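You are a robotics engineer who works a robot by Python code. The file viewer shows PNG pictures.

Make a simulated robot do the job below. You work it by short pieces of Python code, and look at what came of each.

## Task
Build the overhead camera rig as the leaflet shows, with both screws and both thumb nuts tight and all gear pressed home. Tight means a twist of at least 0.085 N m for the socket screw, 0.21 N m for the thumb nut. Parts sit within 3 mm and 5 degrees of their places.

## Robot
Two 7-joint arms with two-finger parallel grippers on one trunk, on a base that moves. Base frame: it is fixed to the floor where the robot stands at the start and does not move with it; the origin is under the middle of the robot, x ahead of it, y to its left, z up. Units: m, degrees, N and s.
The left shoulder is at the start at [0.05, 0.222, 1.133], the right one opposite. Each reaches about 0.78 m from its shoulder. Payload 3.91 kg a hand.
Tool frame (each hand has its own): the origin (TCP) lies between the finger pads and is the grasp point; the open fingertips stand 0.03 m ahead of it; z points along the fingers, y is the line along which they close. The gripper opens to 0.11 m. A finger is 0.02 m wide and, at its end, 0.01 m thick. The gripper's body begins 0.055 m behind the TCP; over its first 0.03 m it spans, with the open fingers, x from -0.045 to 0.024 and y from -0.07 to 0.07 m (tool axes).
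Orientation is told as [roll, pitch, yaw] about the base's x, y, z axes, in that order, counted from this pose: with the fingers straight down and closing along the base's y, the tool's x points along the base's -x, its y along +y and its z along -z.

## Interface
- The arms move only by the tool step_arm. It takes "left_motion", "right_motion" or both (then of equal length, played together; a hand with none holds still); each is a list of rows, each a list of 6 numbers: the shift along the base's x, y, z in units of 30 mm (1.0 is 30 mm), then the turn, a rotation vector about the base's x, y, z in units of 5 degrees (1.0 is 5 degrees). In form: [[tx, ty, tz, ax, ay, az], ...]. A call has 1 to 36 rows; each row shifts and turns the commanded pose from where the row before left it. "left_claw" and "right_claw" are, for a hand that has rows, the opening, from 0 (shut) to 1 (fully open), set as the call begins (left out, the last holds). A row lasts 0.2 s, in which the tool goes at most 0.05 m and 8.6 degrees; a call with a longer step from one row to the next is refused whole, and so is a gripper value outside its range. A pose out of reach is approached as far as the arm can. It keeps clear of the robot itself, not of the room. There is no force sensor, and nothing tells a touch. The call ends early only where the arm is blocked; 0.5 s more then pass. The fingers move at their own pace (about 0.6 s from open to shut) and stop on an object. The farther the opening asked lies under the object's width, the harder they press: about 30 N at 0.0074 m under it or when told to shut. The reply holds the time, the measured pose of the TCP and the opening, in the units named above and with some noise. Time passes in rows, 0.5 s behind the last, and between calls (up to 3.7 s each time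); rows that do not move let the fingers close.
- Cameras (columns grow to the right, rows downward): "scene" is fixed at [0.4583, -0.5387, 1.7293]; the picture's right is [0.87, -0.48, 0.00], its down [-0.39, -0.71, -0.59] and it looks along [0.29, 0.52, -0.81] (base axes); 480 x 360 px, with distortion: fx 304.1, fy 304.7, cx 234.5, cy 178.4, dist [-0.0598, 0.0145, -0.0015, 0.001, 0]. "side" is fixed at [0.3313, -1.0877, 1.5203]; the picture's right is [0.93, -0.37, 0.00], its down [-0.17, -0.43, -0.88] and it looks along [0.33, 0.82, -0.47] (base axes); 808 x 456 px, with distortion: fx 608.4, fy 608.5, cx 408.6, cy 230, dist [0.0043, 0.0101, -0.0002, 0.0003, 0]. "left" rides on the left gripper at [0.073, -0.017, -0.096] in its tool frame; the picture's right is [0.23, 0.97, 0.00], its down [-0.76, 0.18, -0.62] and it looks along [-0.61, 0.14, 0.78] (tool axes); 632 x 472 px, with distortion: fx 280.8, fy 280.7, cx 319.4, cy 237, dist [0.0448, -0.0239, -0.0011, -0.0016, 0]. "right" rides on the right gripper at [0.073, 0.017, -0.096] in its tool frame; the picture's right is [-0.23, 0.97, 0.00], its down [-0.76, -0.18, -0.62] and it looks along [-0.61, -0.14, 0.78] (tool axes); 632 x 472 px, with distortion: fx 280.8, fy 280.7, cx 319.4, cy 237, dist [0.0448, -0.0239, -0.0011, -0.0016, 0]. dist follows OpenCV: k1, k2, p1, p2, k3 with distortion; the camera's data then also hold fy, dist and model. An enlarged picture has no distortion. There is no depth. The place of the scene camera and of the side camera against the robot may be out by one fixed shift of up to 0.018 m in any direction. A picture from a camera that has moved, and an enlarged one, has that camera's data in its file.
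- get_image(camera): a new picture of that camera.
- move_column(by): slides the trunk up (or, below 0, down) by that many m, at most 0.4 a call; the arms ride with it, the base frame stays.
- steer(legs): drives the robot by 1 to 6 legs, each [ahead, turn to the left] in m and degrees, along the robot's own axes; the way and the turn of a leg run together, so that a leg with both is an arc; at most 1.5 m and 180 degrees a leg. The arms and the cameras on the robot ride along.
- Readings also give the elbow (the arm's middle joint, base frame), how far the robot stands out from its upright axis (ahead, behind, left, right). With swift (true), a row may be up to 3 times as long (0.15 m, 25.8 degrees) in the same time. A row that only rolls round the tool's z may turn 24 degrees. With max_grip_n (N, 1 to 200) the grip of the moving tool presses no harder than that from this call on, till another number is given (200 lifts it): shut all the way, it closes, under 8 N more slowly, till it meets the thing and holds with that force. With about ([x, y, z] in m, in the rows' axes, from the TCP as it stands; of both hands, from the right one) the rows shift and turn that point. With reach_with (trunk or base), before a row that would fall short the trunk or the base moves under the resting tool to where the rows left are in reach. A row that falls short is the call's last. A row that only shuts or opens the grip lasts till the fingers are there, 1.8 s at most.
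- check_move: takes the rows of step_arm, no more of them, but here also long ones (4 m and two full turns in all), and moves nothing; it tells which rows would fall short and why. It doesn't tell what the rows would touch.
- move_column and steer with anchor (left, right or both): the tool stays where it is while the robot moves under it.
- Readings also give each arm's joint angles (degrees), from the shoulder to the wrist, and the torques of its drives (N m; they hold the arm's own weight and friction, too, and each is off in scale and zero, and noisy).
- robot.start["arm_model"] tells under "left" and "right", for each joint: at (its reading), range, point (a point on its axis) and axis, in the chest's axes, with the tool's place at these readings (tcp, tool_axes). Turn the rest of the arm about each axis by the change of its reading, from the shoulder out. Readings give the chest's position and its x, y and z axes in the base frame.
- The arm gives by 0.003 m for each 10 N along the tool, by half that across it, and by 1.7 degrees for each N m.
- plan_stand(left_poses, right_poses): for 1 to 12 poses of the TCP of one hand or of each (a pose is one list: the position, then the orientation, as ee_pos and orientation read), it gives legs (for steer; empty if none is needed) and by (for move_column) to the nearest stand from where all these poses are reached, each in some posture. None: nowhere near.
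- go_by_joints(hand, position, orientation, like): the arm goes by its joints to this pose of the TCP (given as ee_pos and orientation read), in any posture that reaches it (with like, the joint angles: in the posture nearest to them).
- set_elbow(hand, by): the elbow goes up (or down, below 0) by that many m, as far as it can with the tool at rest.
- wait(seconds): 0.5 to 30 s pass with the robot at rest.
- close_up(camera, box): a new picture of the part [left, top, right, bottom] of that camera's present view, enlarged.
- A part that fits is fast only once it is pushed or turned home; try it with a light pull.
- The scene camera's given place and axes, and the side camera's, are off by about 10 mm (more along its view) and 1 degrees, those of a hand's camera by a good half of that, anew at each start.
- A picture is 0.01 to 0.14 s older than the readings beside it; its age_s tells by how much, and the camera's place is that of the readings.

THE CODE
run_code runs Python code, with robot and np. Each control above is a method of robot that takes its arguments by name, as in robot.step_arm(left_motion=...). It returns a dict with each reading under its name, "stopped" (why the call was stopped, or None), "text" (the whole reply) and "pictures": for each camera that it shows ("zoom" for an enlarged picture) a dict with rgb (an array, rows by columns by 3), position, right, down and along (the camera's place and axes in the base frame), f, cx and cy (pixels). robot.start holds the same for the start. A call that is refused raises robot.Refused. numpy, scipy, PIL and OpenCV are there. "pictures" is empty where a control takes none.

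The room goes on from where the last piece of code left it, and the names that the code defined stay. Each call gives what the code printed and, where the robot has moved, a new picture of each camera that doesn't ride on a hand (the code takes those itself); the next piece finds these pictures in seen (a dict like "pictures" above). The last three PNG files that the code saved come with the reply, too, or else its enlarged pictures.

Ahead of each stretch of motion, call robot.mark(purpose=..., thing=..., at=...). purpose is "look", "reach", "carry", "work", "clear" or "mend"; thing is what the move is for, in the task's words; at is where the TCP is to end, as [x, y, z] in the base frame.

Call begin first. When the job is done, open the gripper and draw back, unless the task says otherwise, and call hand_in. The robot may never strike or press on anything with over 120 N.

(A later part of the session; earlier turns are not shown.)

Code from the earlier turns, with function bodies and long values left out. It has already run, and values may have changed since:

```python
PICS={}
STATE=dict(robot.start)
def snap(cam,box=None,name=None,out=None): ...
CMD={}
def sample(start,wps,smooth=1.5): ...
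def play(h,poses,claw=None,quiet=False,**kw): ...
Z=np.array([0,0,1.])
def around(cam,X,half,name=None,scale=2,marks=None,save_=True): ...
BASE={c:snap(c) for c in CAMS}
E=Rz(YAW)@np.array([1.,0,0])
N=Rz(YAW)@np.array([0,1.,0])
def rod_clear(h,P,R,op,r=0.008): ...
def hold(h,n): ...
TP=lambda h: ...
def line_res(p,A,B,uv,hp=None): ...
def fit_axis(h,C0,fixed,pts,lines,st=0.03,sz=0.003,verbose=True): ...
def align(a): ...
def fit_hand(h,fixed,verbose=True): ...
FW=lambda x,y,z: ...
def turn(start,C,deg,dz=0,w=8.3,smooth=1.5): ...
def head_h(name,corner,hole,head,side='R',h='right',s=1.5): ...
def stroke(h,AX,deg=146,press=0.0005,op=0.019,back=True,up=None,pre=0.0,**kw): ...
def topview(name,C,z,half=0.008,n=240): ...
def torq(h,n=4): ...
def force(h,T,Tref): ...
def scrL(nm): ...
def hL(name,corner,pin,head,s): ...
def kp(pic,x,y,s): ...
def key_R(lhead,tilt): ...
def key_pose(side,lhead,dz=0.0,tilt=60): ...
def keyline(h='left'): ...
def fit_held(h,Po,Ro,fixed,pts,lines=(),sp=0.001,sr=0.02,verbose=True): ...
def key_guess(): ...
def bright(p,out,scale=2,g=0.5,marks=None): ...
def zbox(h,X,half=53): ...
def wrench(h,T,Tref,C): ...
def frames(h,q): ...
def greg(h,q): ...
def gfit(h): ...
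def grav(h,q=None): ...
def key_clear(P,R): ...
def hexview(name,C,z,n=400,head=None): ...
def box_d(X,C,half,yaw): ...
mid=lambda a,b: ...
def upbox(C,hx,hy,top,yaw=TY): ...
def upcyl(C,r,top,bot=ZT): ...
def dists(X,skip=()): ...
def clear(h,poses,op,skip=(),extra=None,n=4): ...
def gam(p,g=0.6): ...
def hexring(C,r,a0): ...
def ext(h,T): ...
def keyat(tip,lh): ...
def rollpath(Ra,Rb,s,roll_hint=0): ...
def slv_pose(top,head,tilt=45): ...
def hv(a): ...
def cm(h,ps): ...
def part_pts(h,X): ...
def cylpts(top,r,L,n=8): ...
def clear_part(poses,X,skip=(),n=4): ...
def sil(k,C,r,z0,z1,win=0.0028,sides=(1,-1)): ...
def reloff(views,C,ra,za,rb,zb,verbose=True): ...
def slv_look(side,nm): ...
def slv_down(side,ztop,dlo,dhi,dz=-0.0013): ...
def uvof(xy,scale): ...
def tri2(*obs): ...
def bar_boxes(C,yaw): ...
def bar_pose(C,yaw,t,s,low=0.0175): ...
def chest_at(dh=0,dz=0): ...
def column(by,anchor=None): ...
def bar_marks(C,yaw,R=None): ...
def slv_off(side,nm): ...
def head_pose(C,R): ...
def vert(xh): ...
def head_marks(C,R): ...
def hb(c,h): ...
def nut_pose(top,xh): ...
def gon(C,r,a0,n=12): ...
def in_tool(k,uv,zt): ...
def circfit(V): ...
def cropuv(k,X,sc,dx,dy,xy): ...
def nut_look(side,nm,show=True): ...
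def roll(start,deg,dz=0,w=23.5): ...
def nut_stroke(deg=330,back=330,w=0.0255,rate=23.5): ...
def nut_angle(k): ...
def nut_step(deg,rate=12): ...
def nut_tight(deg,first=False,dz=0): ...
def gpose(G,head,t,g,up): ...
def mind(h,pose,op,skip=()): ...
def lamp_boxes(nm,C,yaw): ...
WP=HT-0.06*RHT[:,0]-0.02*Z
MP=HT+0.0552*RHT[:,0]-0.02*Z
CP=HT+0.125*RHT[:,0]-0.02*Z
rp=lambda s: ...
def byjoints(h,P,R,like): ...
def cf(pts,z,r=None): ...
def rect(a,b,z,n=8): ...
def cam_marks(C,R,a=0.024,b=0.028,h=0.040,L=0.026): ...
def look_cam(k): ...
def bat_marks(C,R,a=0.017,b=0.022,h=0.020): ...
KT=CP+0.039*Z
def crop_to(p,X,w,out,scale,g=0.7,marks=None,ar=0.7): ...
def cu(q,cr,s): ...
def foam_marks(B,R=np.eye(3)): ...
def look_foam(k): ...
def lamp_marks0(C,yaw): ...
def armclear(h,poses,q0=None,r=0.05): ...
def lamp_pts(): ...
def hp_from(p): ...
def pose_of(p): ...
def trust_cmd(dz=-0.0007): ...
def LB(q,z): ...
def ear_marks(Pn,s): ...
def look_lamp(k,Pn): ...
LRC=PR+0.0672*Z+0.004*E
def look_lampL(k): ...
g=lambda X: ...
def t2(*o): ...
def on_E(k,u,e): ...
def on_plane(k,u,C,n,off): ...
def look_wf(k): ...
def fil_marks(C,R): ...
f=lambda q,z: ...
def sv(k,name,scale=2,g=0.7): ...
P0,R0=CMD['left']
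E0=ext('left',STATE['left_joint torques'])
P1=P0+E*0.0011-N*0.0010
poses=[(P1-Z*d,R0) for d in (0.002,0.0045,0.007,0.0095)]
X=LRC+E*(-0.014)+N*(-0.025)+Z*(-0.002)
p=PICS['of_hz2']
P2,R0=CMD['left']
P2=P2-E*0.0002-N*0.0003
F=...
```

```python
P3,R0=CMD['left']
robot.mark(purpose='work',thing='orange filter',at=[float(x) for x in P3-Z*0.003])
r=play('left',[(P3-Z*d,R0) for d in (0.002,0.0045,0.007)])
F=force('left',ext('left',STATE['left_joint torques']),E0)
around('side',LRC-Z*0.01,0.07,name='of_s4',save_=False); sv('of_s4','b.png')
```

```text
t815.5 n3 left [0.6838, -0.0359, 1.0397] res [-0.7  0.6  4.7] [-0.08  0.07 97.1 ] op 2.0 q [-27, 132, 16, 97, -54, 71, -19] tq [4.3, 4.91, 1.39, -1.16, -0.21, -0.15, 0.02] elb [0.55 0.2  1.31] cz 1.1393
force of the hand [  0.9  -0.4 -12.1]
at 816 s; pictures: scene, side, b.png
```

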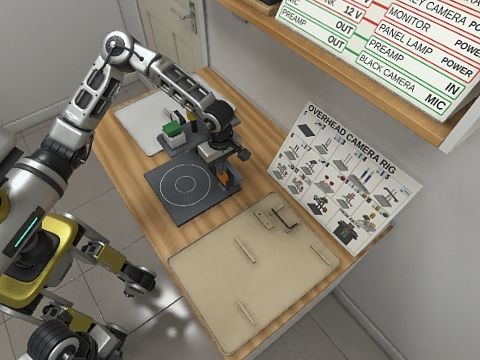

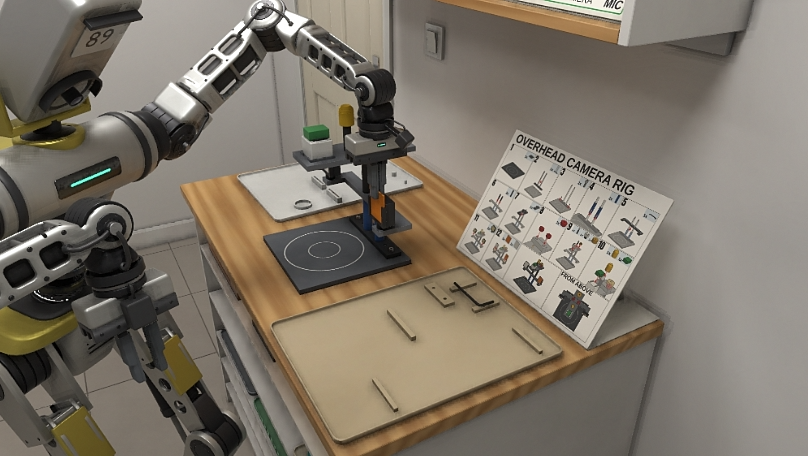

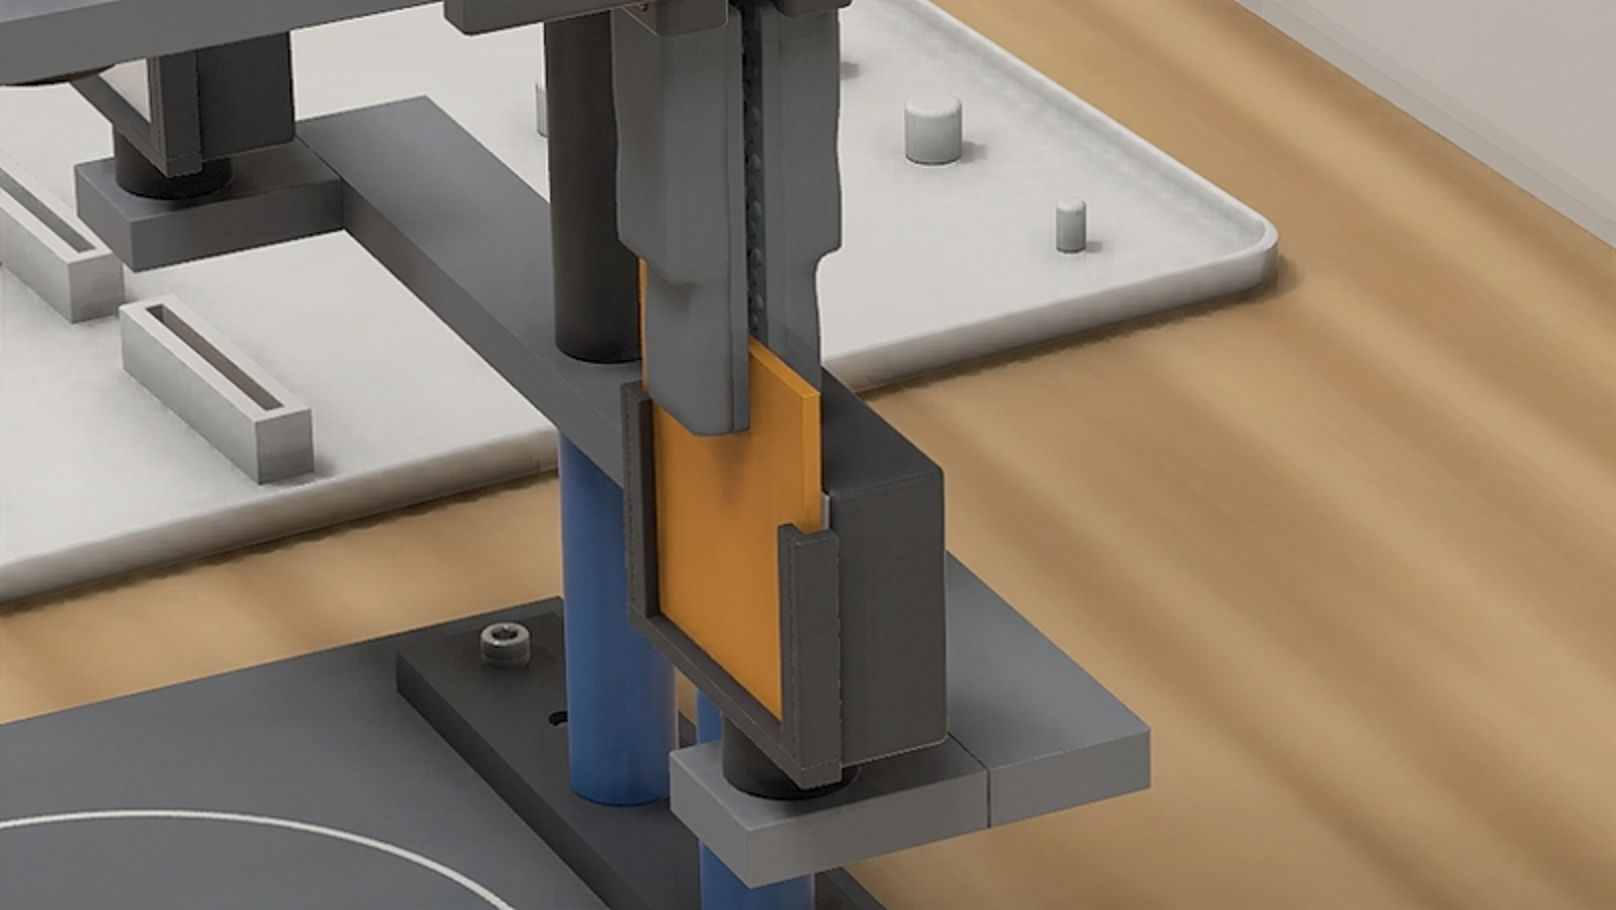

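```python
Pn=P3-Z*0.002
Pup=Pn+Z*0.04
Pend=np.array([0.585,-0.10,1.19])
ps=sample((Pn,R0),[(Pup,R0,0.012),(Pup+Z*0.035+np.array([-0.02,-0.012,0]),R0,0.025),(Pend,R0,0.03)])
print(len(ps))
for p,_ in ps: print(np.round(p,4))
print(CP,KT,MP,WP)
import traceback
for fn in (lambda:clear('left',ps[3:],0.02),lambda:armclear('left',ps),lambda:cm('left',ps)):
    try: print(fn())
    except Exception: traceback.print_exc()
```

```text
62  1.1845]
[ 0.5908 -0.0962  1.1845]
[ 0.5908 -0.0963  1.1845]
[ 0.5908 -0.0963  1.1846]
[ 0.5907 -0.0963  1.1846]
[ 0.5907 -0.0963  1.1846]
[ 0.5907 -0.0963  1.1846]
[ 0.5907 -0.0963  1.1846]
[ 0.5907 -0.0963  1.1846]
[ 0.5906 -0.0963  1.1847]
[ 0.5906 -0.0964  1.1847]
[ 0.5906 -0.0964  1.1847]
[ 0.5906 -0.0964  1.1847]
[ 0.5906 -0.0964  1.1847]
[ 0.5906 -0.0964  1.1848]
[ 0.5905 -0.0964  1.1848]
[ 0.5905 -0.0964  1.1848]
[ 0.5905 -0.0964  1.1848]
[ 0.5905 -0.0965  1.1848]
[ 0.5905 -0.0965  1.1849]
[ 0.5904 -0.0965  1.1849]
[ 0.5904 -0.0965  1.1849]
[ 0.5904 -0.0965  1.1849]
[ 0.5904 -0.0965  1.1849]
[ 0.5904 -0.0965  1.1849]
[ 0.5903 -0.0965  1.185 ]
[ 0.5903 -0.0966  1.185 ]
[ 0.5903 -0.0966  1.185 ]
[ 0.5903 -0.0966  1.185 ]
[ 0.5903 -0.0966  1.185 ]
[ 0.5902 -0.0966  1.1851]
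[ 0.5902 -0.0966  1.1851]
[ 0.5902 -0.0966  1.1851]
[ 0.5902 -0.0966  1.1851]
[ 0.5902 -0.0967  1.1851]
[ 0.5901 -0.0967  1.1852]
[ 0.5901 -0.0967  1.1852]
[ 0.5901 -0.0967  1.1852]
[ 0.5901 -0.0967  1.1852]
[ 0.5901 -0.0967  1.1852]
[ 0.59   -0.0967  1.1852]
[ 0.59   -0.0967  1.1853]
[ 0.59   -0.0968  1.1853]
[ 0.59   -0.0968  1.1853]
[ 0.59   -0.0968  1.1853]
[ 0.5899 -0.0968  1.1853]
[ 0.5899 -0.0968  1.1854]
[ 0.5899 -0.0968  1.1854]
[ 0.5899 -0.0968  1.1854]
[ 0.5899 -0.0969  1.1854]
[ 0.5898 -0.0969  1.1854]
[ 0.5898 -0.0969  1.1855]
[ 0.5898 -0.0969  1.1855]
[ 0.5898 -0.0969  1.1855]
[ 0.5898 -0.0969  1.1855]
[ 0.5897 -0.0969  1.1855]
[ 0.5897 -0.0969  1.1855]
[ 0.5897 -0.097   1.1856]
[ 0.5897 -0.097   1.1856]
[ 0.5897 -0.097   1.1856]
[ 0.5896 -0.097   1.1856]
[ 0.5896 -0.097   1.1856]
[ 0.5896 -0.097   1.1857]
[ 0.5896 -0.097   1.1857]
[ 0.5896 -0.097   1.1857]
[ 0.5895 -0.0971  1.1857]
[ 0.5895 -0.0971  1.1857]
[ 0.5895 -0.0971  1.1857]
[ 0.5895 -0.0971  1.1858]
[ 0.5895 -0.0971  1.1858]
[ 0.5894 -0.0971  1.1858]
[ 0.5894 -0.0971  1.1858]
[ 0.5894 -0.0971  1.1858]
[ 0.5894 -0.0972  1.1859]
[ 0.5894 -0.0972  1.1859]
[ 0.5893 -0.0972  1.1859]
[ 0.5893 -0.0972  1.1859]
[ 0.5893 -0.0972  1.1859]
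[ 0.5893 -0.0972  1.186 ]
[ 0.5893 -0.0972  1.186 ]
[ 0.5892 -0.0972  1.186 ]
[ 0.5892 -0.0973  1.186 ]
[ 0.5892 -0.0973  1.186 ]
[ 0.5892 -0.0973  1.186 ]
[ 0.5892 -0.0973  1.1861]
[ 0.5891 -0.0973  1.1861]
[ 0.5891 -0.0973  1.1861]
[ 0.5891 -0.0973  1.1861]
[ 0.5891 -0.0974  1.1861]
[ 0.5891 -0.0974  1.1862]
[ 0.5891 -0.0974  1.1862]
[ 0.589  -0.0974  1.1862]
[ 0.589  -0.0974  1.1862]
[ 0.589  -0.0974  1.1862]
[ 0.589  -0.0974  1.1863]
[ 0.589  -0.0974  1.1863]
[ 0.5889 -0.0975  1.1863]
[ 0.5889 -0.0975  1.1863]
[ 0.5889 -0.0975  1.1863]
[ 0.5889 -0.0975  1.1863]
[ 0.5889 -0.0975  1.1864]
[ 0.5888 -0.0975  1.1864]
[ 0.5888 -0.0975  1.1864]
[ 0.5888 -0.0975  1.1864]
[ 0.5888 -0.0976  1.1864]
[ 0.5888 -0.0976  1.1865]
[ 0.5887 -0.0976  1.1865]
[ 0.5887 -0.0976  1.1865]
[ 0.5887 -0.0976  1.1865]
[ 0.5887 -0.0976  1.1865]
[ 0.5887 -0.0976  1.1865]
[ 0.5886 -0.0976  1.1866]
[ 0.5886 -0.0977  1.1866]
[ 0.5886 -0.0977  1.1866]
[ 0.5886 -0.0977  1.1866]
[ 0.5886 -0.0977  1.1866]
[ 0.5885 -0.0977  1.1867]
[ 0.5885 -0.0977  1.1867]
[ 0.5885 -0.0977  1.1867]
[ 0.5885 -0.0977  1.1867]
[ 0.5885 -0.0978  1.1867]
[ 0.5884 -0.0978  1.1868]
[ 0.5884 -0.0978  1.1868]
[ 0.5884 -0.0978  1.1868]
[ 0.5884 -0.0978  1.1868]
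[ 0.5884 -0.0978  1.1868]
[ 0.5883 -0.0978  1.1868]
[ 0.5883 -0.0978  1.1869]
[ 0.5883 -0.0979  1.1869]
[ 0.5883 -0.0979  1.1869]
[ 0.5883 -0.0979  1.1869]
[ 0.5882 -0.0979  1.1869]
[ 0.5882 -0.0979  1.187 ]
[ 0.5882 -0.0979  1.187 ]
[ 0.5882 -0.0979  1.187 ]
[ 0.5882 -0.098   1.187 ]
[ 0.5881 -0.098   1.187 ]
[ 0.5881 -0.098   1.1871]
[ 0.5881 -0.098   1.1871]
[ 0.5881 -0.098   1.1871]
[ 0.5881 -0.098   1.1871]
[ 0.588  -0.098   1.1871]
[ 0.588  -0.098   1.1871]
[ 0.588  -0.0981  1.1872]
[ 0.588  -0.0981  1.1872]
[ 0.588  -0.0981  1.1872]
[ 0.5879 -0.0981  1.1872]
[ 0.5879 -0.0981  1.1872]
[ 0.5879 -0.0981  1.1873]
[ 0.5879 -0.0981  1.1873]
[ 0.5879 -0.0981  1.1873]
[ 0.5878 -0.0982  1.1873]
[ 0.5878 -0.0982  1.1873]
[ 0.5878 -0.0982  1.1874]
[ 0.5878 -0.0982  1.1874]
[ 0.5878 -0.0982  1.1874]
[ 0.5877 -0.0982  1.1874]
[ 0.5877 -0.0982  1.1874]
[ 0.5877 -0.0982  1.1874]
[ 0.5877 -0.0983  1.1875]
[ 0.5877 -0.0983  1.1875]
[ 0.5876 -0.0983  1.1875]
[ 0.5876 -0.0983  1.1875]
[ 0.5876 -0.0983  1.1875]
[ 0.5876 -0.0983  1.1876]
[ 0.5876 -0.0983  1.1876]
[ 0.5876 -0.0983  1.1876]
[ 0.5875 -0.0984  1.1876]
[ 0.5875 -0.0984  1.1876]
[ 0.5875 -0.0984  1.1876]
[ 0.5875 -0.0984  1.1877]
[ 0.5875 -0.0984  1.1877]
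[ 0.5874 -0.0984  1.1877]
[ 0.5874 -0.0984  1.1877]
[ 0.5874 -0.0984  1.1877]
[ 0.5874 -0.0985  1.1878]
[ 0.5874 -0.0985  1.1878]
[ 0.5873 -0.0985  1.1878]
[ 0.5873 -0.0985  1.1878]
[ 0.5873 -0.0985  1.1878]
[ 0.5873 -0.0985  1.1879]
[ 0.5873 -0.0985  1.1879]
[ 0.5872 -0.0986  1.1879]
[ 0.5872 -0.0986  1.1879]
[ 0.5872 -0.0986  1.1879]
[ 0.5872 -0.0986  1.1879]
[ 0.5872 -0.0986  1.188 ]
[ 0.5871 -0.0986  1.188 ]
[ 0.5871 -0.0986  1.188 ]
[ 0.5871 -0.0986  1.188 ]
[ 0.5871 -0.0987  1.188 ]
[ 0.5871 -0.0987  1.1881]
[ 0.587  -0.0987  1.1881]
[ 0.587  -0.0987  1.1881]
[ 0.587  -0.0987  1.1881]
[ 0.587  -0.0987  1.1881]
[ 0.587  -0.0987  1.1882]
[ 0.5869 -0.0987  1.1882]
[ 0.5869 -0.0988  1.1882]
[ 0.5869 -0.0988  1.1882]
[ 0.5869 -0.0988  1.1882]
[ 0.5869 -0.0988  1.1882]
[ 0.5868 -0.0988  1.1883]
[ 0.5868 -0.0988  1.1883]
[ 0.5868 -0.0988  1.1883]
[ 0.5868 -0.0988  1.1883]
[ 0.5868 -0.0989  1.1883]
[ 0.5867 -0.0989  1.1884]
[ 0.5867 -0.0989  1.1884]
[ 0.5867 -0.0989  1.1884]
[ 0.5867 -0.0989  1.1884]
[ 0.5867 -0.0989  1.1884]
[ 0.5866 -0.0989  1.1884]
[ 0.5866 -0.0989  1.1885]
[ 0.5866 -0.099   1.1885]
[ 0.5866 -0.099   1.1885]
[ 0.5866 -0.099   1.1885]
[ 0.5865 -0.099   1.1885]
[ 0.5865 -0.099   1.1886]
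[ 0.5865 -0.099   1.1886]
[ 0.5865 -0.099   1.1886]
[ 0.5865 -0.0991  1.1886]
[ 0.5864 -0.0991  1.1886]
[ 0.5864 -0.0991  1.1887]
[ 0.5864 -0.0991  1.1887]
[ 0.5864 -0.0991  1.1887]
[ 0.5864 -0.0991  1.1887]
[ 0.5863 -0.0991  1.1887]
[ 0.5863 -0.0991  1.1887]
[ 0.5863 -0.0992  1.1888]
[ 0.5863 -0.0992  1.1888]
[ 0.5863 -0.0992  1.1888]
[ 0.5862 -0.0992  1.1888]
[ 0.5862 -0.0992  1.1888]
[ 0.5862 -0.0992  1.1889]
[ 0.5862 -0.0992  1.1889]
[ 0.5862 -0.0992  1.1889]
[ 0.5861 -0.0993  1.1889]
[ 0.5861 -0.0993  1.1889]
[ 0.5861 -0.0993  1.189 ]
[ 0.5861 -0.0993  1.189 ]
[ 0.5861 -0.0993  1.189 ]
[ 0.5861 -0.0993  1.189 ]
[ 0.586  -0.0993  1.189 ]
[ 0.586  -0.0993  1.189 ]
[ 0.586  -0.0994  1.1891]
[ 0.586  -0.0994  1.1891]
[ 0.586  -0.0994  1.1891]
[ 0.5859 -0.0994  1.1891]
[ 0.5859 -0.0994  1.1891]
[ 0.5859 -0.0994  1.1892]
[ 0.5859 -0.0994  1.1892]
[ 0.5859 -0.0994  1.1892]
[ 0.5858 -0.0995  1.1892]
[ 0.5858 -0.0995  1.1892]
[ 0.5858 -0.0995  1.1893]
[ 0.5858 -0.0995  1.1893]
[ 0.5858 -0.0995  1.1893]
[ 0.5857 -0.0995  1.1893]
[ 0.5857 -0.0995  1.1893]
[ 0.5857 -0.0995  1.1893]
[ 0.5857 -0.0996  1.1894]
[ 0.5857 -0.0996  1.1894]
[ 0.5856 -0.0996  1.1894]
[ 0.5856 -0.0996  1.1894]
[ 0.5856 -0.0996  1.1894]
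[ 0.5856 -0.0996  1.1895]
[ 0.5856 -0.0996  1.1895]
[ 0.5855 -0.0997  1.1895]
[ 0.5855 -0.0997  1.1895]
[ 0.5855 -0.0997  1.1895]
[ 0.5855 -0.0997  1.1895]
[ 0.5855 -0.0997  1.1896]
[ 0.5854 -0.0997  1.1896]
[ 0.5854 -0.0997  1.1896]
[ 0.5854 -0.0997  1.1896]
[ 0.5854 -0.0998  1.1896]
[ 0.5854 -0.0998  1.1897]
[ 0.5853 -0.0998  1.1897]
[ 0.5853 -0.0998  1.1897]
[ 0.5853 -0.0998  1.1897]
[ 0.5853 -0.0998  1.1897]
[ 0.5853 -0.0998  1.1898]
[ 0.5852 -0.0998  1.1898]
[ 0.5852 -0.0999  1.1898]
[ 0.5852 -0.0999  1.1898]
[ 0.5852 -0.0999  1.1898]
[ 0.5852 -0.0999  1.1898]
[ 0.5851 -0.0999  1.1899]
[ 0.5851 -0.0999  1.1899]
[ 0.5851 -0.0999  1.1899]
[ 0.5851 -0.0999  1.1899]
[ 0.5851 -0.1     1.1899]
[ 0.585 -0.1    1.19 ]
[ 0.585 -0.1    1.19 ]
[ 0.585 -0.1    1.19 ]
[ 0.585 -0.1    1.19 ]
[0.599  0.0994 1.0604] [0.599  0.0994 1.0994] [0.6683 0.1077 1.0604] [0.7827 0.1214 1.0604]
clear: lampR 4.4@0, lampRr 11.3@0, pinF 56.6@0, hblock 57.6@0
0.0044389969530027815
arm clear 63.0 foam@0
[-19.4566 144.      33.7059  93.0219 -40.171   89.4612  -7.6472]
check (x252): every row is in reach
None
at 816 s; pictures: scene, side
```

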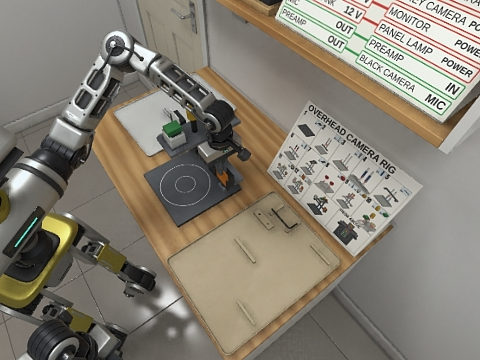

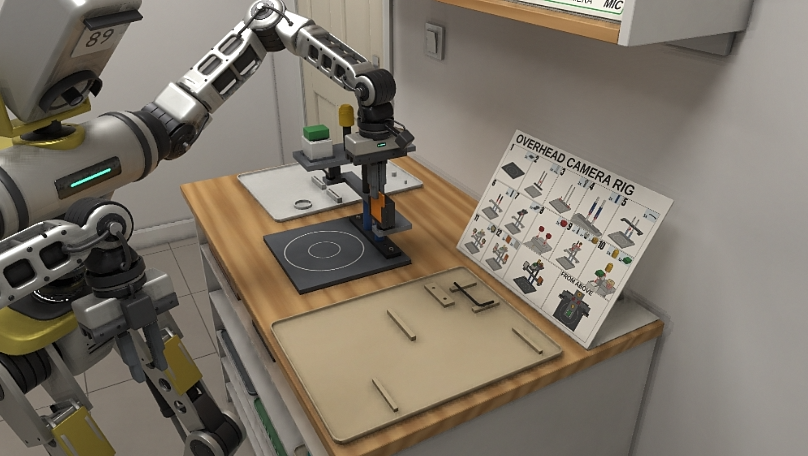

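```python
ps=sample((Pn,R0),[(Pup,R0,0.35),(Pup+Z*0.035+np.array([-0.02,-0.012,0]),R0,0.6),(Pend,R0,0.7)])
print(len(ps))
for p,_ in ps: print(np.round(p,4))
assert len(ps)<16
robot.mark(purpose='clear',thing='orange filter',at=[float(x) for x in Pend])
r=play('left',[(Pn,R0)])
r=play('left',[(Pn,R0)]+ps,claw=0.022/0.11)
around('side',LRC-Z*0.01,0.07,name='of_s5',save_=False); sv('of_s5','b.png')
```

```text
-0.0365  1.0597]
[ 0.6845 -0.0365  1.06  ]
[ 0.6845 -0.0365  1.0604]
[ 0.6845 -0.0365  1.0607]
[ 0.6845 -0.0365  1.0611]
[ 0.6845 -0.0365  1.0614]
[ 0.6845 -0.0365  1.0618]
[ 0.6845 -0.0365  1.0621]
[ 0.6845 -0.0365  1.0625]
[ 0.6845 -0.0365  1.0628]
[ 0.6845 -0.0365  1.0632]
[ 0.6845 -0.0365  1.0635]
[ 0.6845 -0.0365  1.0638]
[ 0.6845 -0.0365  1.0642]
[ 0.6845 -0.0365  1.0645]
[ 0.6845 -0.0365  1.0649]
[ 0.6845 -0.0365  1.0652]
[ 0.6845 -0.0365  1.0656]
[ 0.6845 -0.0365  1.0659]
[ 0.6845 -0.0365  1.0663]
[ 0.6845 -0.0365  1.0666]
[ 0.6845 -0.0365  1.067 ]
[ 0.6845 -0.0365  1.0673]
[ 0.6845 -0.0365  1.0677]
[ 0.6845 -0.0365  1.068 ]
[ 0.6845 -0.0365  1.0684]
[ 0.6845 -0.0365  1.0687]
[ 0.6845 -0.0365  1.0691]
[ 0.6845 -0.0365  1.0694]
[ 0.6845 -0.0365  1.0698]
[ 0.6845 -0.0365  1.0701]
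[ 0.6845 -0.0365  1.0705]
[ 0.6845 -0.0365  1.0708]
[ 0.6845 -0.0365  1.0712]
[ 0.6845 -0.0365  1.0715]
[ 0.6845 -0.0365  1.0719]
[ 0.6845 -0.0365  1.0722]
[ 0.6845 -0.0365  1.0726]
[ 0.6845 -0.0365  1.0729]
[ 0.6845 -0.0365  1.0733]
[ 0.6845 -0.0365  1.0736]
[ 0.6845 -0.0365  1.074 ]
[ 0.6845 -0.0365  1.0743]
[ 0.6845 -0.0365  1.0747]
[ 0.6845 -0.0365  1.075 ]
[ 0.6845 -0.0365  1.0754]
[ 0.6845 -0.0365  1.0757]
[ 0.6845 -0.0365  1.0761]
[ 0.6845 -0.0365  1.0764]
[ 0.6845 -0.0365  1.0768]
[ 0.6845 -0.0365  1.0771]
[ 0.6845 -0.0365  1.0775]
[ 0.6845 -0.0365  1.0778]
[ 0.6845 -0.0365  1.0782]
[ 0.6845 -0.0365  1.0785]
[ 0.6845 -0.0365  1.0789]
[ 0.6845 -0.0365  1.0792]
[ 0.6845 -0.0365  1.0796]
[ 0.6844 -0.0365  1.0799]
[ 0.6842 -0.0367  1.0804]
[ 0.684  -0.0368  1.0809]
[ 0.6837 -0.037   1.0814]
[ 0.6834 -0.0372  1.0819]
[ 0.6831 -0.0373  1.0824]
[ 0.6828 -0.0375  1.0829]
[ 0.6825 -0.0377  1.0834]
[ 0.6822 -0.0379  1.0839]
[ 0.682  -0.038   1.0844]
[ 0.6817 -0.0382  1.0849]
[ 0.6814 -0.0384  1.0854]
[ 0.6811 -0.0385  1.0859]
[ 0.6808 -0.0387  1.0864]
[ 0.6805 -0.0389  1.0869]
[ 0.6803 -0.0391  1.0874]
[ 0.68   -0.0392  1.0879]
[ 0.6797 -0.0394  1.0884]
[ 0.6794 -0.0396  1.0889]
[ 0.6791 -0.0397  1.0894]
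[ 0.6788 -0.0399  1.0899]
[ 0.6785 -0.0401  1.0904]
[ 0.6783 -0.0402  1.0909]
[ 0.678  -0.0404  1.0914]
[ 0.6777 -0.0406  1.0919]
[ 0.6774 -0.0408  1.0924]
[ 0.6771 -0.0409  1.0929]
[ 0.6768 -0.0411  1.0934]
[ 0.6765 -0.0413  1.0939]
[ 0.6763 -0.0414  1.0943]
[ 0.676  -0.0416  1.0948]
[ 0.6757 -0.0418  1.0953]
[ 0.6754 -0.042   1.0958]
[ 0.6751 -0.0421  1.0963]
[ 0.6748 -0.0423  1.0968]
[ 0.6746 -0.0425  1.0973]
[ 0.6743 -0.0426  1.0978]
[ 0.674  -0.0428  1.0983]
[ 0.6737 -0.043   1.0988]
[ 0.6734 -0.0432  1.0993]
[ 0.6731 -0.0433  1.0998]
[ 0.6728 -0.0435  1.1003]
[ 0.6726 -0.0437  1.1008]
[ 0.6723 -0.0438  1.1013]
[ 0.672  -0.044   1.1018]
[ 0.6717 -0.0442  1.1023]
[ 0.6714 -0.0443  1.1028]
[ 0.6711 -0.0445  1.1033]
[ 0.6709 -0.0447  1.1038]
[ 0.6706 -0.0449  1.1043]
[ 0.6703 -0.045   1.1048]
[ 0.67   -0.0452  1.1053]
[ 0.6697 -0.0454  1.1058]
[ 0.6694 -0.0455  1.1063]
[ 0.6691 -0.0457  1.1068]
[ 0.6689 -0.0459  1.1073]
[ 0.6686 -0.0461  1.1078]
[ 0.6683 -0.0462  1.1083]
[ 0.668  -0.0464  1.1088]
[ 0.6677 -0.0466  1.1093]
[ 0.6674 -0.0467  1.1098]
[ 0.6671 -0.0469  1.1103]
[ 0.6669 -0.0471  1.1108]
[ 0.6666 -0.0473  1.1113]
[ 0.6663 -0.0474  1.1118]
[ 0.666  -0.0476  1.1123]
[ 0.6657 -0.0478  1.1128]
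[ 0.6654 -0.0479  1.1133]
[ 0.6652 -0.0481  1.1138]
[ 0.6649 -0.0483  1.1143]
[ 0.6646 -0.0485  1.1148]
[ 0.6642 -0.0487  1.1152]
[ 0.6637 -0.049   1.1157]
[ 0.6633 -0.0493  1.1161]
[ 0.6628 -0.0496  1.1166]
[ 0.6624 -0.0499  1.117 ]
[ 0.6619 -0.0502  1.1174]
[ 0.6614 -0.0505  1.1179]
[ 0.661  -0.0508  1.1183]
[ 0.6605 -0.0511  1.1187]
[ 0.6601 -0.0514  1.1192]
[ 0.6596 -0.0517  1.1196]
[ 0.6591 -0.052   1.12  ]
[ 0.6587 -0.0523  1.1205]
[ 0.6582 -0.0526  1.1209]
[ 0.6578 -0.0529  1.1213]
[ 0.6573 -0.0532  1.1218]
[ 0.6568 -0.0535  1.1222]
[ 0.6564 -0.0538  1.1226]
[ 0.6559 -0.0541  1.1231]
[ 0.6555 -0.0544  1.1235]
[ 0.655  -0.0547  1.1239]
[ 0.6545 -0.0549  1.1244]
[ 0.6541 -0.0552  1.1248]
[ 0.6536 -0.0555  1.1252]
[ 0.6532 -0.0558  1.1257]
[ 0.6527 -0.0561  1.1261]
[ 0.6522 -0.0564  1.1265]
[ 0.6518 -0.0567  1.127 ]
[ 0.6513 -0.057   1.1274]
[ 0.6509 -0.0573  1.1278]
[ 0.6504 -0.0576  1.1283]
[ 0.6499 -0.0579  1.1287]
[ 0.6495 -0.0582  1.1291]
[ 0.649  -0.0585  1.1296]
[ 0.6486 -0.0588  1.13  ]
[ 0.6481 -0.0591  1.1304]
[ 0.6476 -0.0594  1.1309]
[ 0.6472 -0.0597  1.1313]
[ 0.6467 -0.06    1.1317]
[ 0.6463 -0.0603  1.1322]
[ 0.6458 -0.0606  1.1326]
[ 0.6453 -0.0609  1.133 ]
[ 0.6449 -0.0612  1.1335]
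[ 0.6444 -0.0615  1.1339]
[ 0.644  -0.0618  1.1343]
[ 0.6435 -0.0621  1.1348]
[ 0.643  -0.0624  1.1352]
[ 0.6426 -0.0627  1.1356]
[ 0.6421 -0.063   1.1361]
[ 0.6417 -0.0633  1.1365]
[ 0.6412 -0.0636  1.1369]
[ 0.6408 -0.0639  1.1374]
[ 0.6403 -0.0642  1.1378]
[ 0.6398 -0.0645  1.1382]
[ 0.6394 -0.0648  1.1387]
[ 0.6389 -0.0651  1.1391]
[ 0.6385 -0.0654  1.1396]
[ 0.638  -0.0657  1.14  ]
[ 0.6375 -0.066   1.1404]
[ 0.6371 -0.0663  1.1409]
[ 0.6366 -0.0666  1.1413]
[ 0.6362 -0.0669  1.1417]
[ 0.6357 -0.0672  1.1422]
[ 0.6352 -0.0675  1.1426]
[ 0.6348 -0.0678  1.143 ]
[ 0.6343 -0.0681  1.1435]
[ 0.6339 -0.0684  1.1439]
[ 0.6334 -0.0687  1.1443]
[ 0.6329 -0.0689  1.1448]
[ 0.6325 -0.0692  1.1452]
[ 0.632  -0.0695  1.1456]
[ 0.6316 -0.0698  1.1461]
[ 0.6311 -0.0701  1.1465]
[ 0.6306 -0.0704  1.1469]
[ 0.6302 -0.0707  1.1474]
[ 0.6297 -0.071   1.1478]
[ 0.6293 -0.0713  1.1482]
[ 0.6288 -0.0716  1.1487]
[ 0.6283 -0.0719  1.1491]
[ 0.6279 -0.0722  1.1495]
[ 0.6274 -0.0725  1.15  ]
[ 0.627  -0.0728  1.1504]
[ 0.6265 -0.0731  1.1508]
[ 0.626  -0.0734  1.1513]
[ 0.6256 -0.0737  1.1517]
[ 0.6251 -0.074   1.1521]
[ 0.6247 -0.0743  1.1526]
[ 0.6242 -0.0746  1.153 ]
[ 0.6237 -0.0749  1.1534]
[ 0.6233 -0.0752  1.1539]
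[ 0.6228 -0.0755  1.1543]
[ 0.6224 -0.0758  1.1547]
[ 0.6219 -0.0761  1.1552]
[ 0.6214 -0.0764  1.1556]
[ 0.621  -0.0767  1.156 ]
[ 0.6205 -0.077   1.1565]
[ 0.6201 -0.0773  1.1569]
[ 0.6196 -0.0776  1.1573]
[ 0.6191 -0.0779  1.1578]
[ 0.6187 -0.0782  1.1582]
[ 0.6182 -0.0785  1.1586]
[ 0.6178 -0.0788  1.1591]
[ 0.6173 -0.0791  1.1595]
[ 0.6168 -0.0794  1.1599]
[ 0.6164 -0.0797  1.1604]
[ 0.6159 -0.08    1.1608]
[ 0.6155 -0.0803  1.1613]
[ 0.615  -0.0806  1.1617]
[ 0.6145 -0.0809  1.1621]
[ 0.6141 -0.0812  1.1626]
[ 0.6136 -0.0815  1.163 ]
[ 0.6132 -0.0818  1.1634]
[ 0.6127 -0.0821  1.1639]
[ 0.6122 -0.0824  1.1643]
[ 0.6118 -0.0827  1.1647]
[ 0.6113 -0.0829  1.1652]
[ 0.6109 -0.0832  1.1656]
[ 0.6104 -0.0835  1.166 ]
[ 0.6099 -0.0838  1.1665]
[ 0.6095 -0.0841  1.1669]
[ 0.609  -0.0844  1.1673]
[ 0.6086 -0.0847  1.1678]
[ 0.6081 -0.085   1.1682]
[ 0.6076 -0.0853  1.1686]
[ 0.6072 -0.0856  1.1691]
[ 0.6067 -0.0859  1.1695]
[ 0.6063 -0.0862  1.1699]
[ 0.6058 -0.0865  1.1704]
[ 0.6053 -0.0868  1.1708]
[ 0.6049 -0.0871  1.1712]
[ 0.6044 -0.0874  1.1717]
[ 0.604  -0.0877  1.1721]
[ 0.6035 -0.088   1.1725]
[ 0.603  -0.0883  1.173 ]
[ 0.6026 -0.0886  1.1734]
[ 0.6021 -0.0889  1.1738]
[ 0.6017 -0.0892  1.1743]
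[ 0.6012 -0.0895  1.1747]
[ 0.6007 -0.0898  1.1751]
[ 0.6003 -0.0901  1.1756]
[ 0.5998 -0.0904  1.176 ]
[ 0.5994 -0.0907  1.1764]
[ 0.5989 -0.091   1.1769]
[ 0.5984 -0.0913  1.1773]
[ 0.598  -0.0916  1.1777]
[ 0.5975 -0.0919  1.1782]
[ 0.5971 -0.0922  1.1786]
[ 0.5966 -0.0925  1.179 ]
[ 0.5961 -0.0928  1.1795]
[ 0.5957 -0.0931  1.1799]
[ 0.5952 -0.0934  1.1803]
[ 0.5948 -0.0937  1.1808]
[ 0.5943 -0.094   1.1812]
[ 0.5939 -0.0943  1.1816]
[ 0.5934 -0.0946  1.1821]
[ 0.5929 -0.0949  1.1825]
[ 0.5925 -0.0952  1.1829]
[ 0.592  -0.0955  1.1834]
[ 0.5916 -0.0958  1.1838]
[ 0.5911 -0.0961  1.1843]
[ 0.5906 -0.0964  1.1847]
[ 0.5902 -0.0966  1.1851]
[ 0.5897 -0.0969  1.1856]
[ 0.5893 -0.0972  1.186 ]
[ 0.5888 -0.0975  1.1864]
[ 0.5883 -0.0978  1.1869]
[ 0.5879 -0.0981  1.1873]
[ 0.5874 -0.0984  1.1877]
[ 0.587  -0.0987  1.1882]
[ 0.5865 -0.099   1.1886]
[ 0.586  -0.0993  1.189 ]
[ 0.5856 -0.0996  1.1895]
[ 0.5852 -0.0999  1.1898]
[ 0.585 -0.1    1.19 ]
Traceback (most recent call last):
  File "code301", line 4, in <module>
    assert len(ps)<16
           ^^^^^^^^^^
AssertionError
at 816 s; pictures: none, as the robot has not moved
```

```python
ps=sample((Pn,R0),[(Pup,R0,14),(Pup+Z*0.035+np.array([-0.02,-0.012,0]),R0,26),(Pend,R0,32)])
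print(len(ps))
assert len(ps)<16
for p,_ in ps: print(np.round(p,4))
robot.mark(purpose='clear',thing='orange filter',at=[float(x) for x in Pend])
r=play('left',[(Pn,R0)])
r=play('left',[(Pn,R0)]+ps,claw=0.022/0.11)
around('side',LRC-Z*0.01,0.07,name='of_s5',save_=False); sv('of_s5','b.png')
```

```text
10
[ 0.6845 -0.0365  1.0447]
[ 0.6845 -0.0365  1.0568]
[ 0.6844 -0.0366  1.0705]
[ 0.6797 -0.0394  1.087 ]
[ 0.6682 -0.0464  1.1073]
[ 0.6512 -0.0571  1.1274]
[ 0.6308 -0.0703  1.1468]
[ 0.6103 -0.0836  1.1662]
[ 0.5921 -0.0954  1.1833]
[ 0.585 -0.1    1.19 ]
t815.9 n1 left [0.6841, -0.0358, 1.04] res [-0.4  0.7  0. ] [-0.01  0.16 97.1 ] op 2.0 q [-27, 132, 16, 97, -54, 71, -19] tq [8.47, 5.17, 2.85, -2.68, -0.13, 0.4, -0.06] elb [0.55 0.21 1.31] cz 1.139
t819.2 n11 left [0.5857, -0.0983, 1.187] res [ 0.7  1.7 -3. ] [ 0.07  0.08 97.1 ] op 110.0 q [-25, 138, 44, 93, -46, 94, -2] tq [8.38, 4.14, 3.76, -3.5, 0.1, -0.11, -0.03] elb [0.53 0.18 1.34] cz 1.1386
at 819 s; pictures: scene, side, b.png
```

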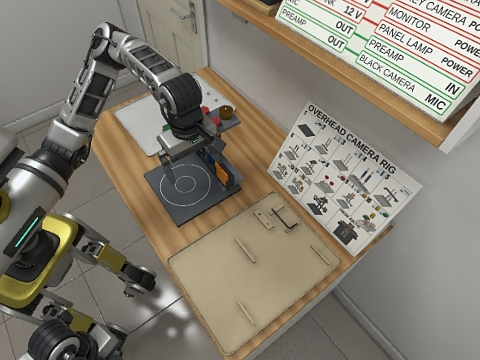

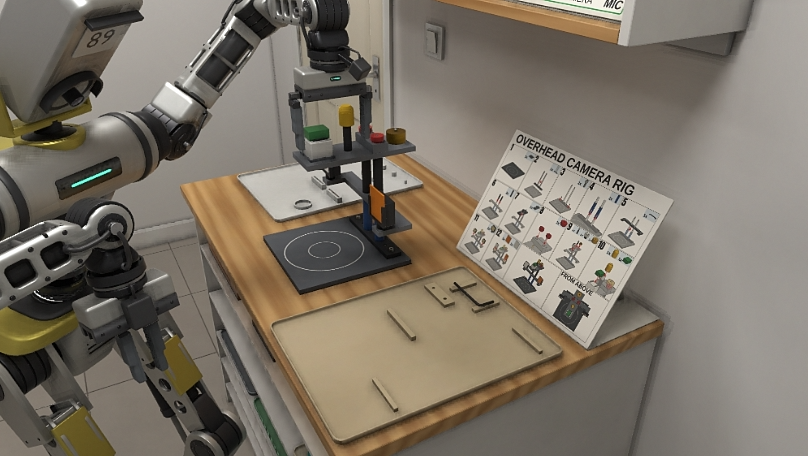

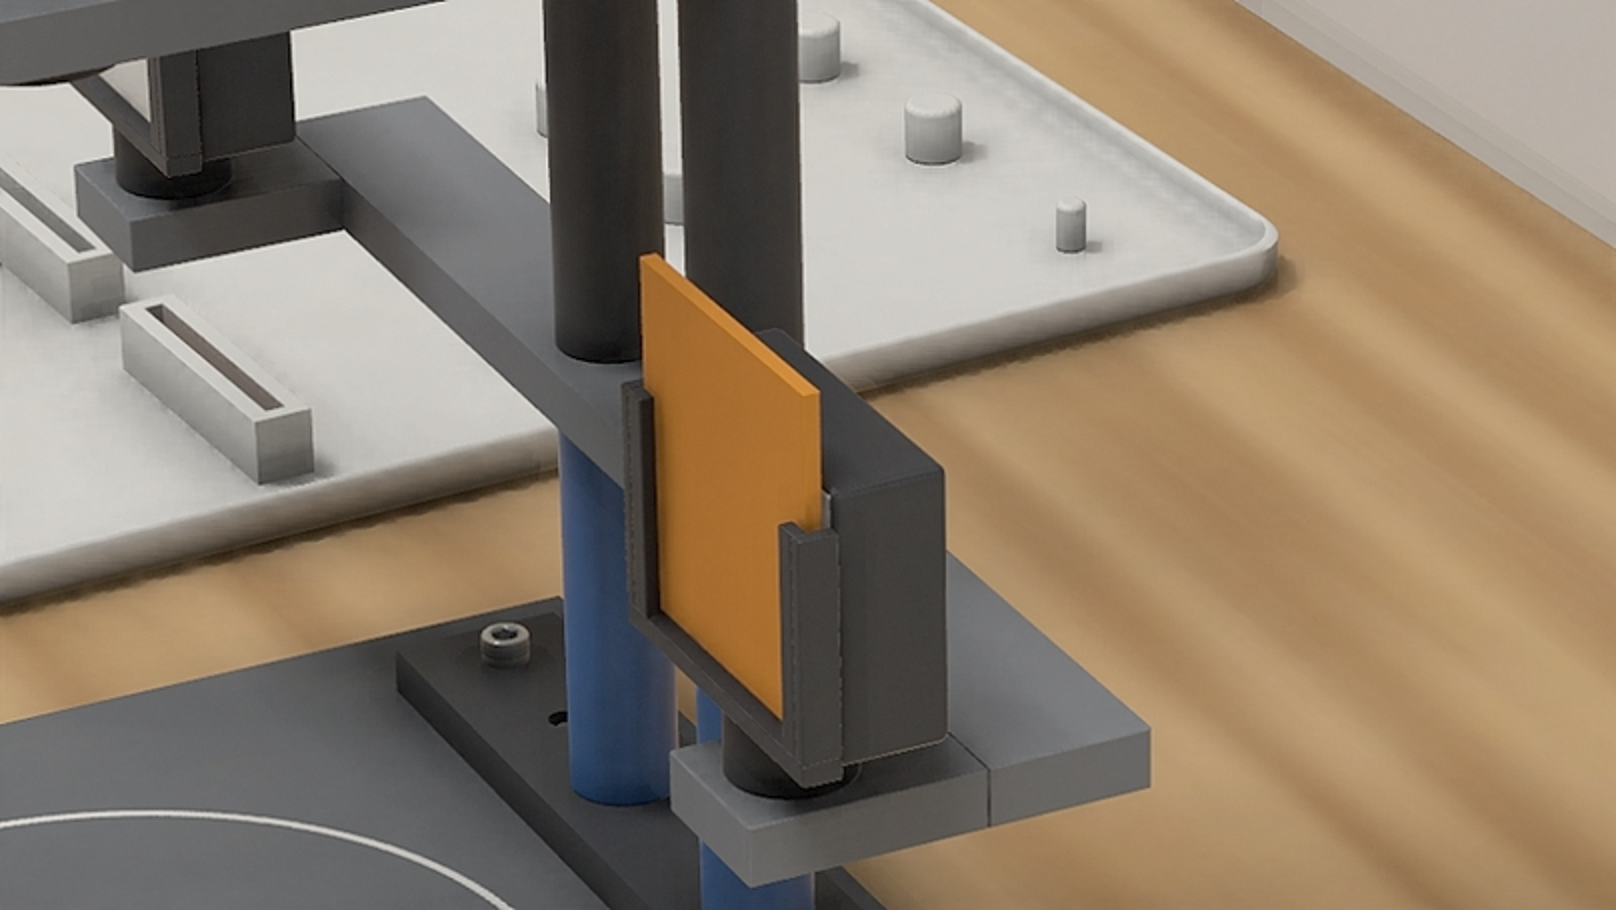

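```python
def cuz(cam,box,name,scale=2,g=0.75):
    r=robot.close_up(camera=cam,box=box)
    p=r['pictures']['zoom']; PICS[name]=p
    sv(name,name+'.png',scale,g)
cuz('side',[240,85,480,300],'fin_s')
cuz('side',[455,195,680,350],'fin_leaf')
r=robot.get_image(camera='left'); PICS['fin_l']=r['pictures']['left']; sv('fin_l','fin_l.png')
```

```text
at 819 s; pictures: fin_s.png, fin_leaf.png, fin_l.png
```

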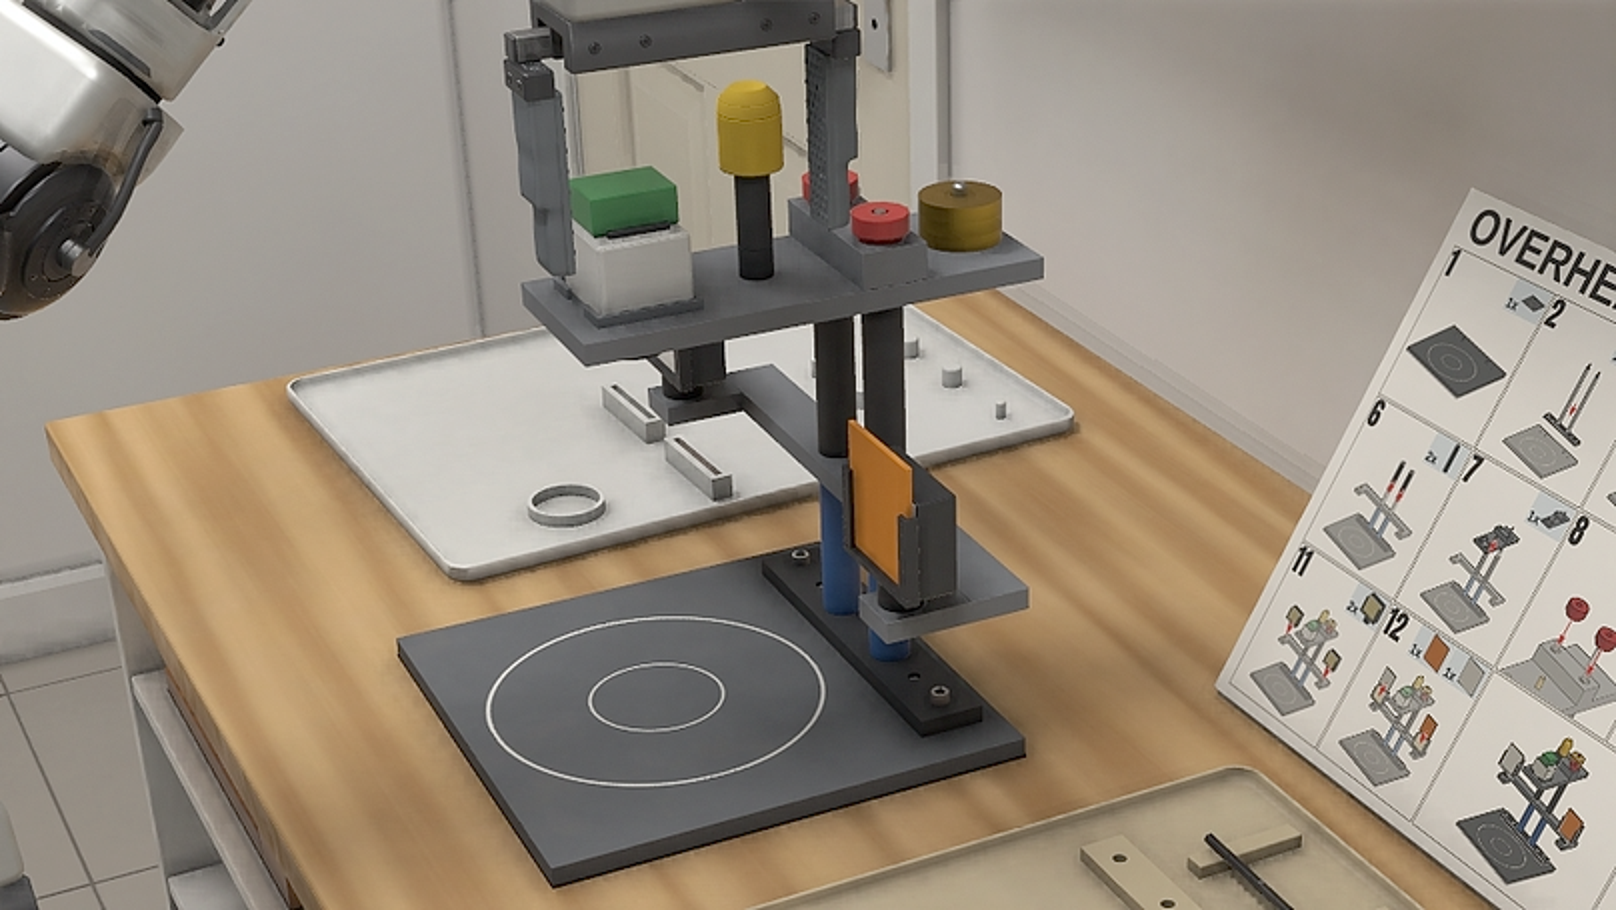

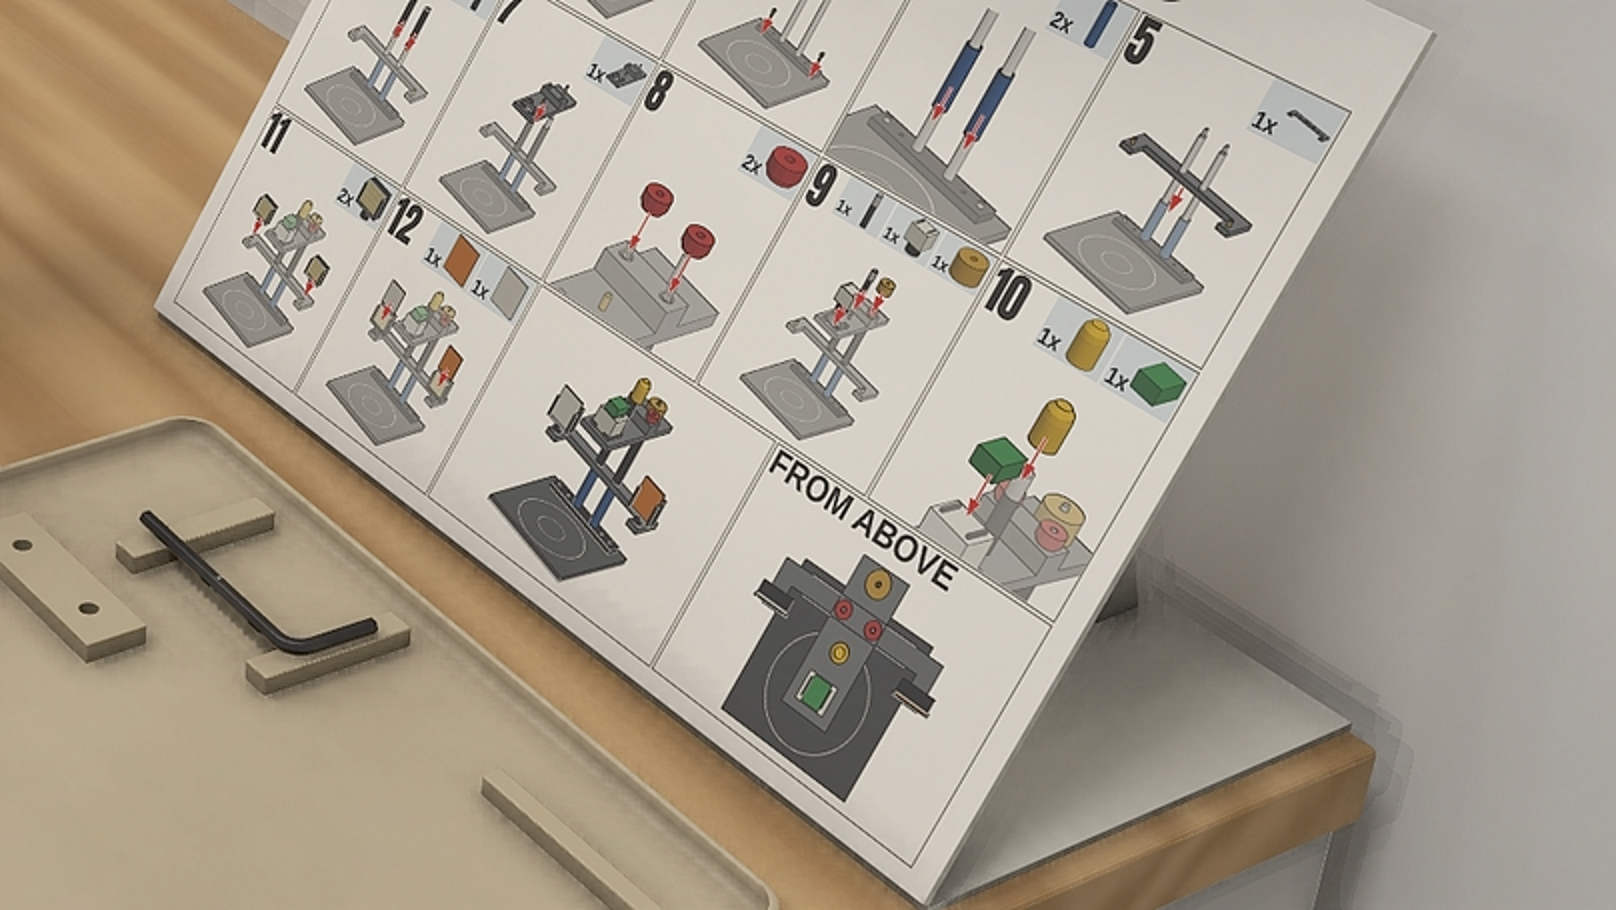

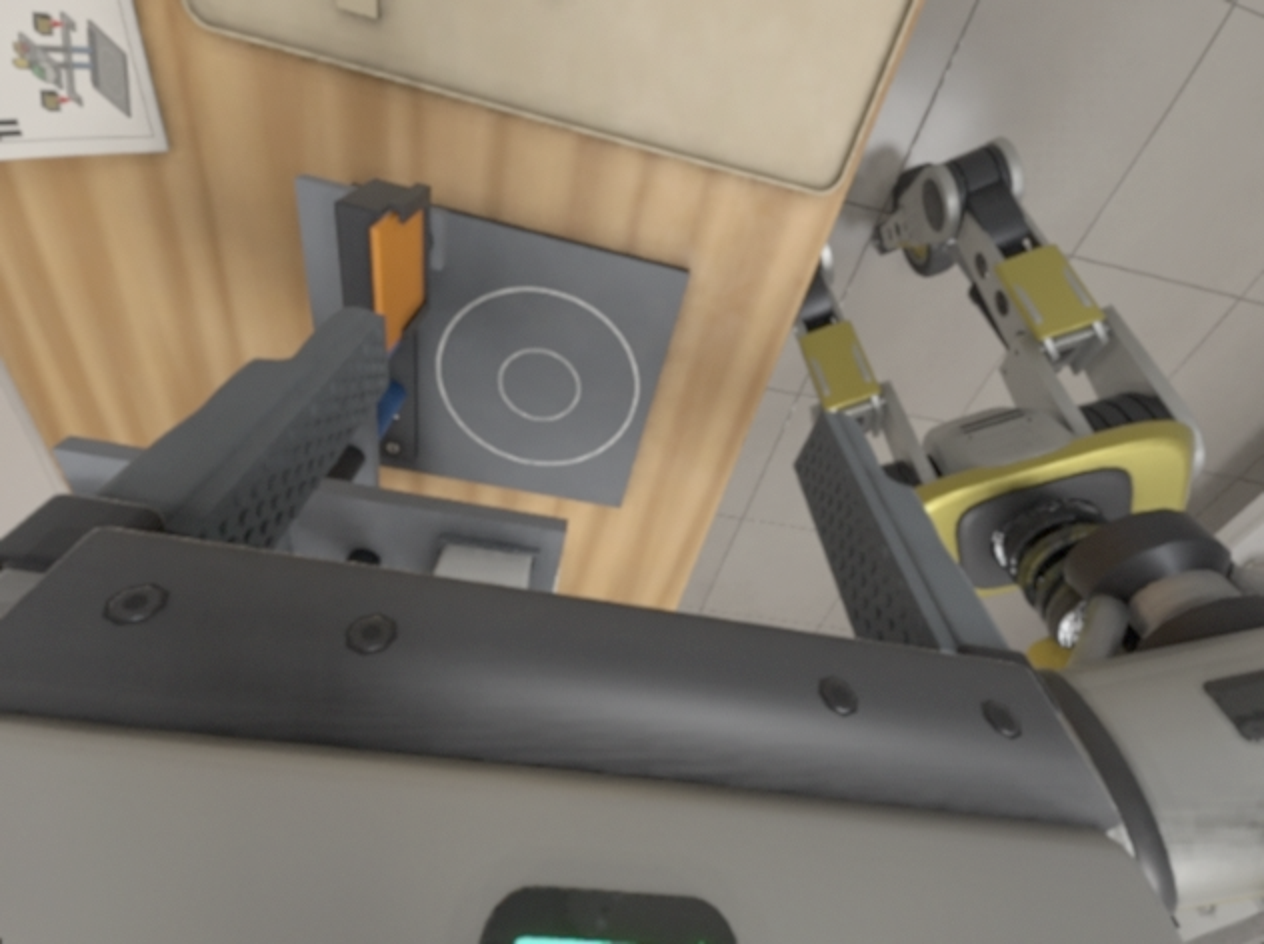

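```python
cuz('side',[288,98,423,174],'fin_top')
cuz('side',[310,200,445,276],'fin_foot')
cuz('side',[510,250,645,335],'fin_leaf2')
```

```text
at 819 s; pictures: fin_top.png, fin_foot.png, fin_leaf2.png
```

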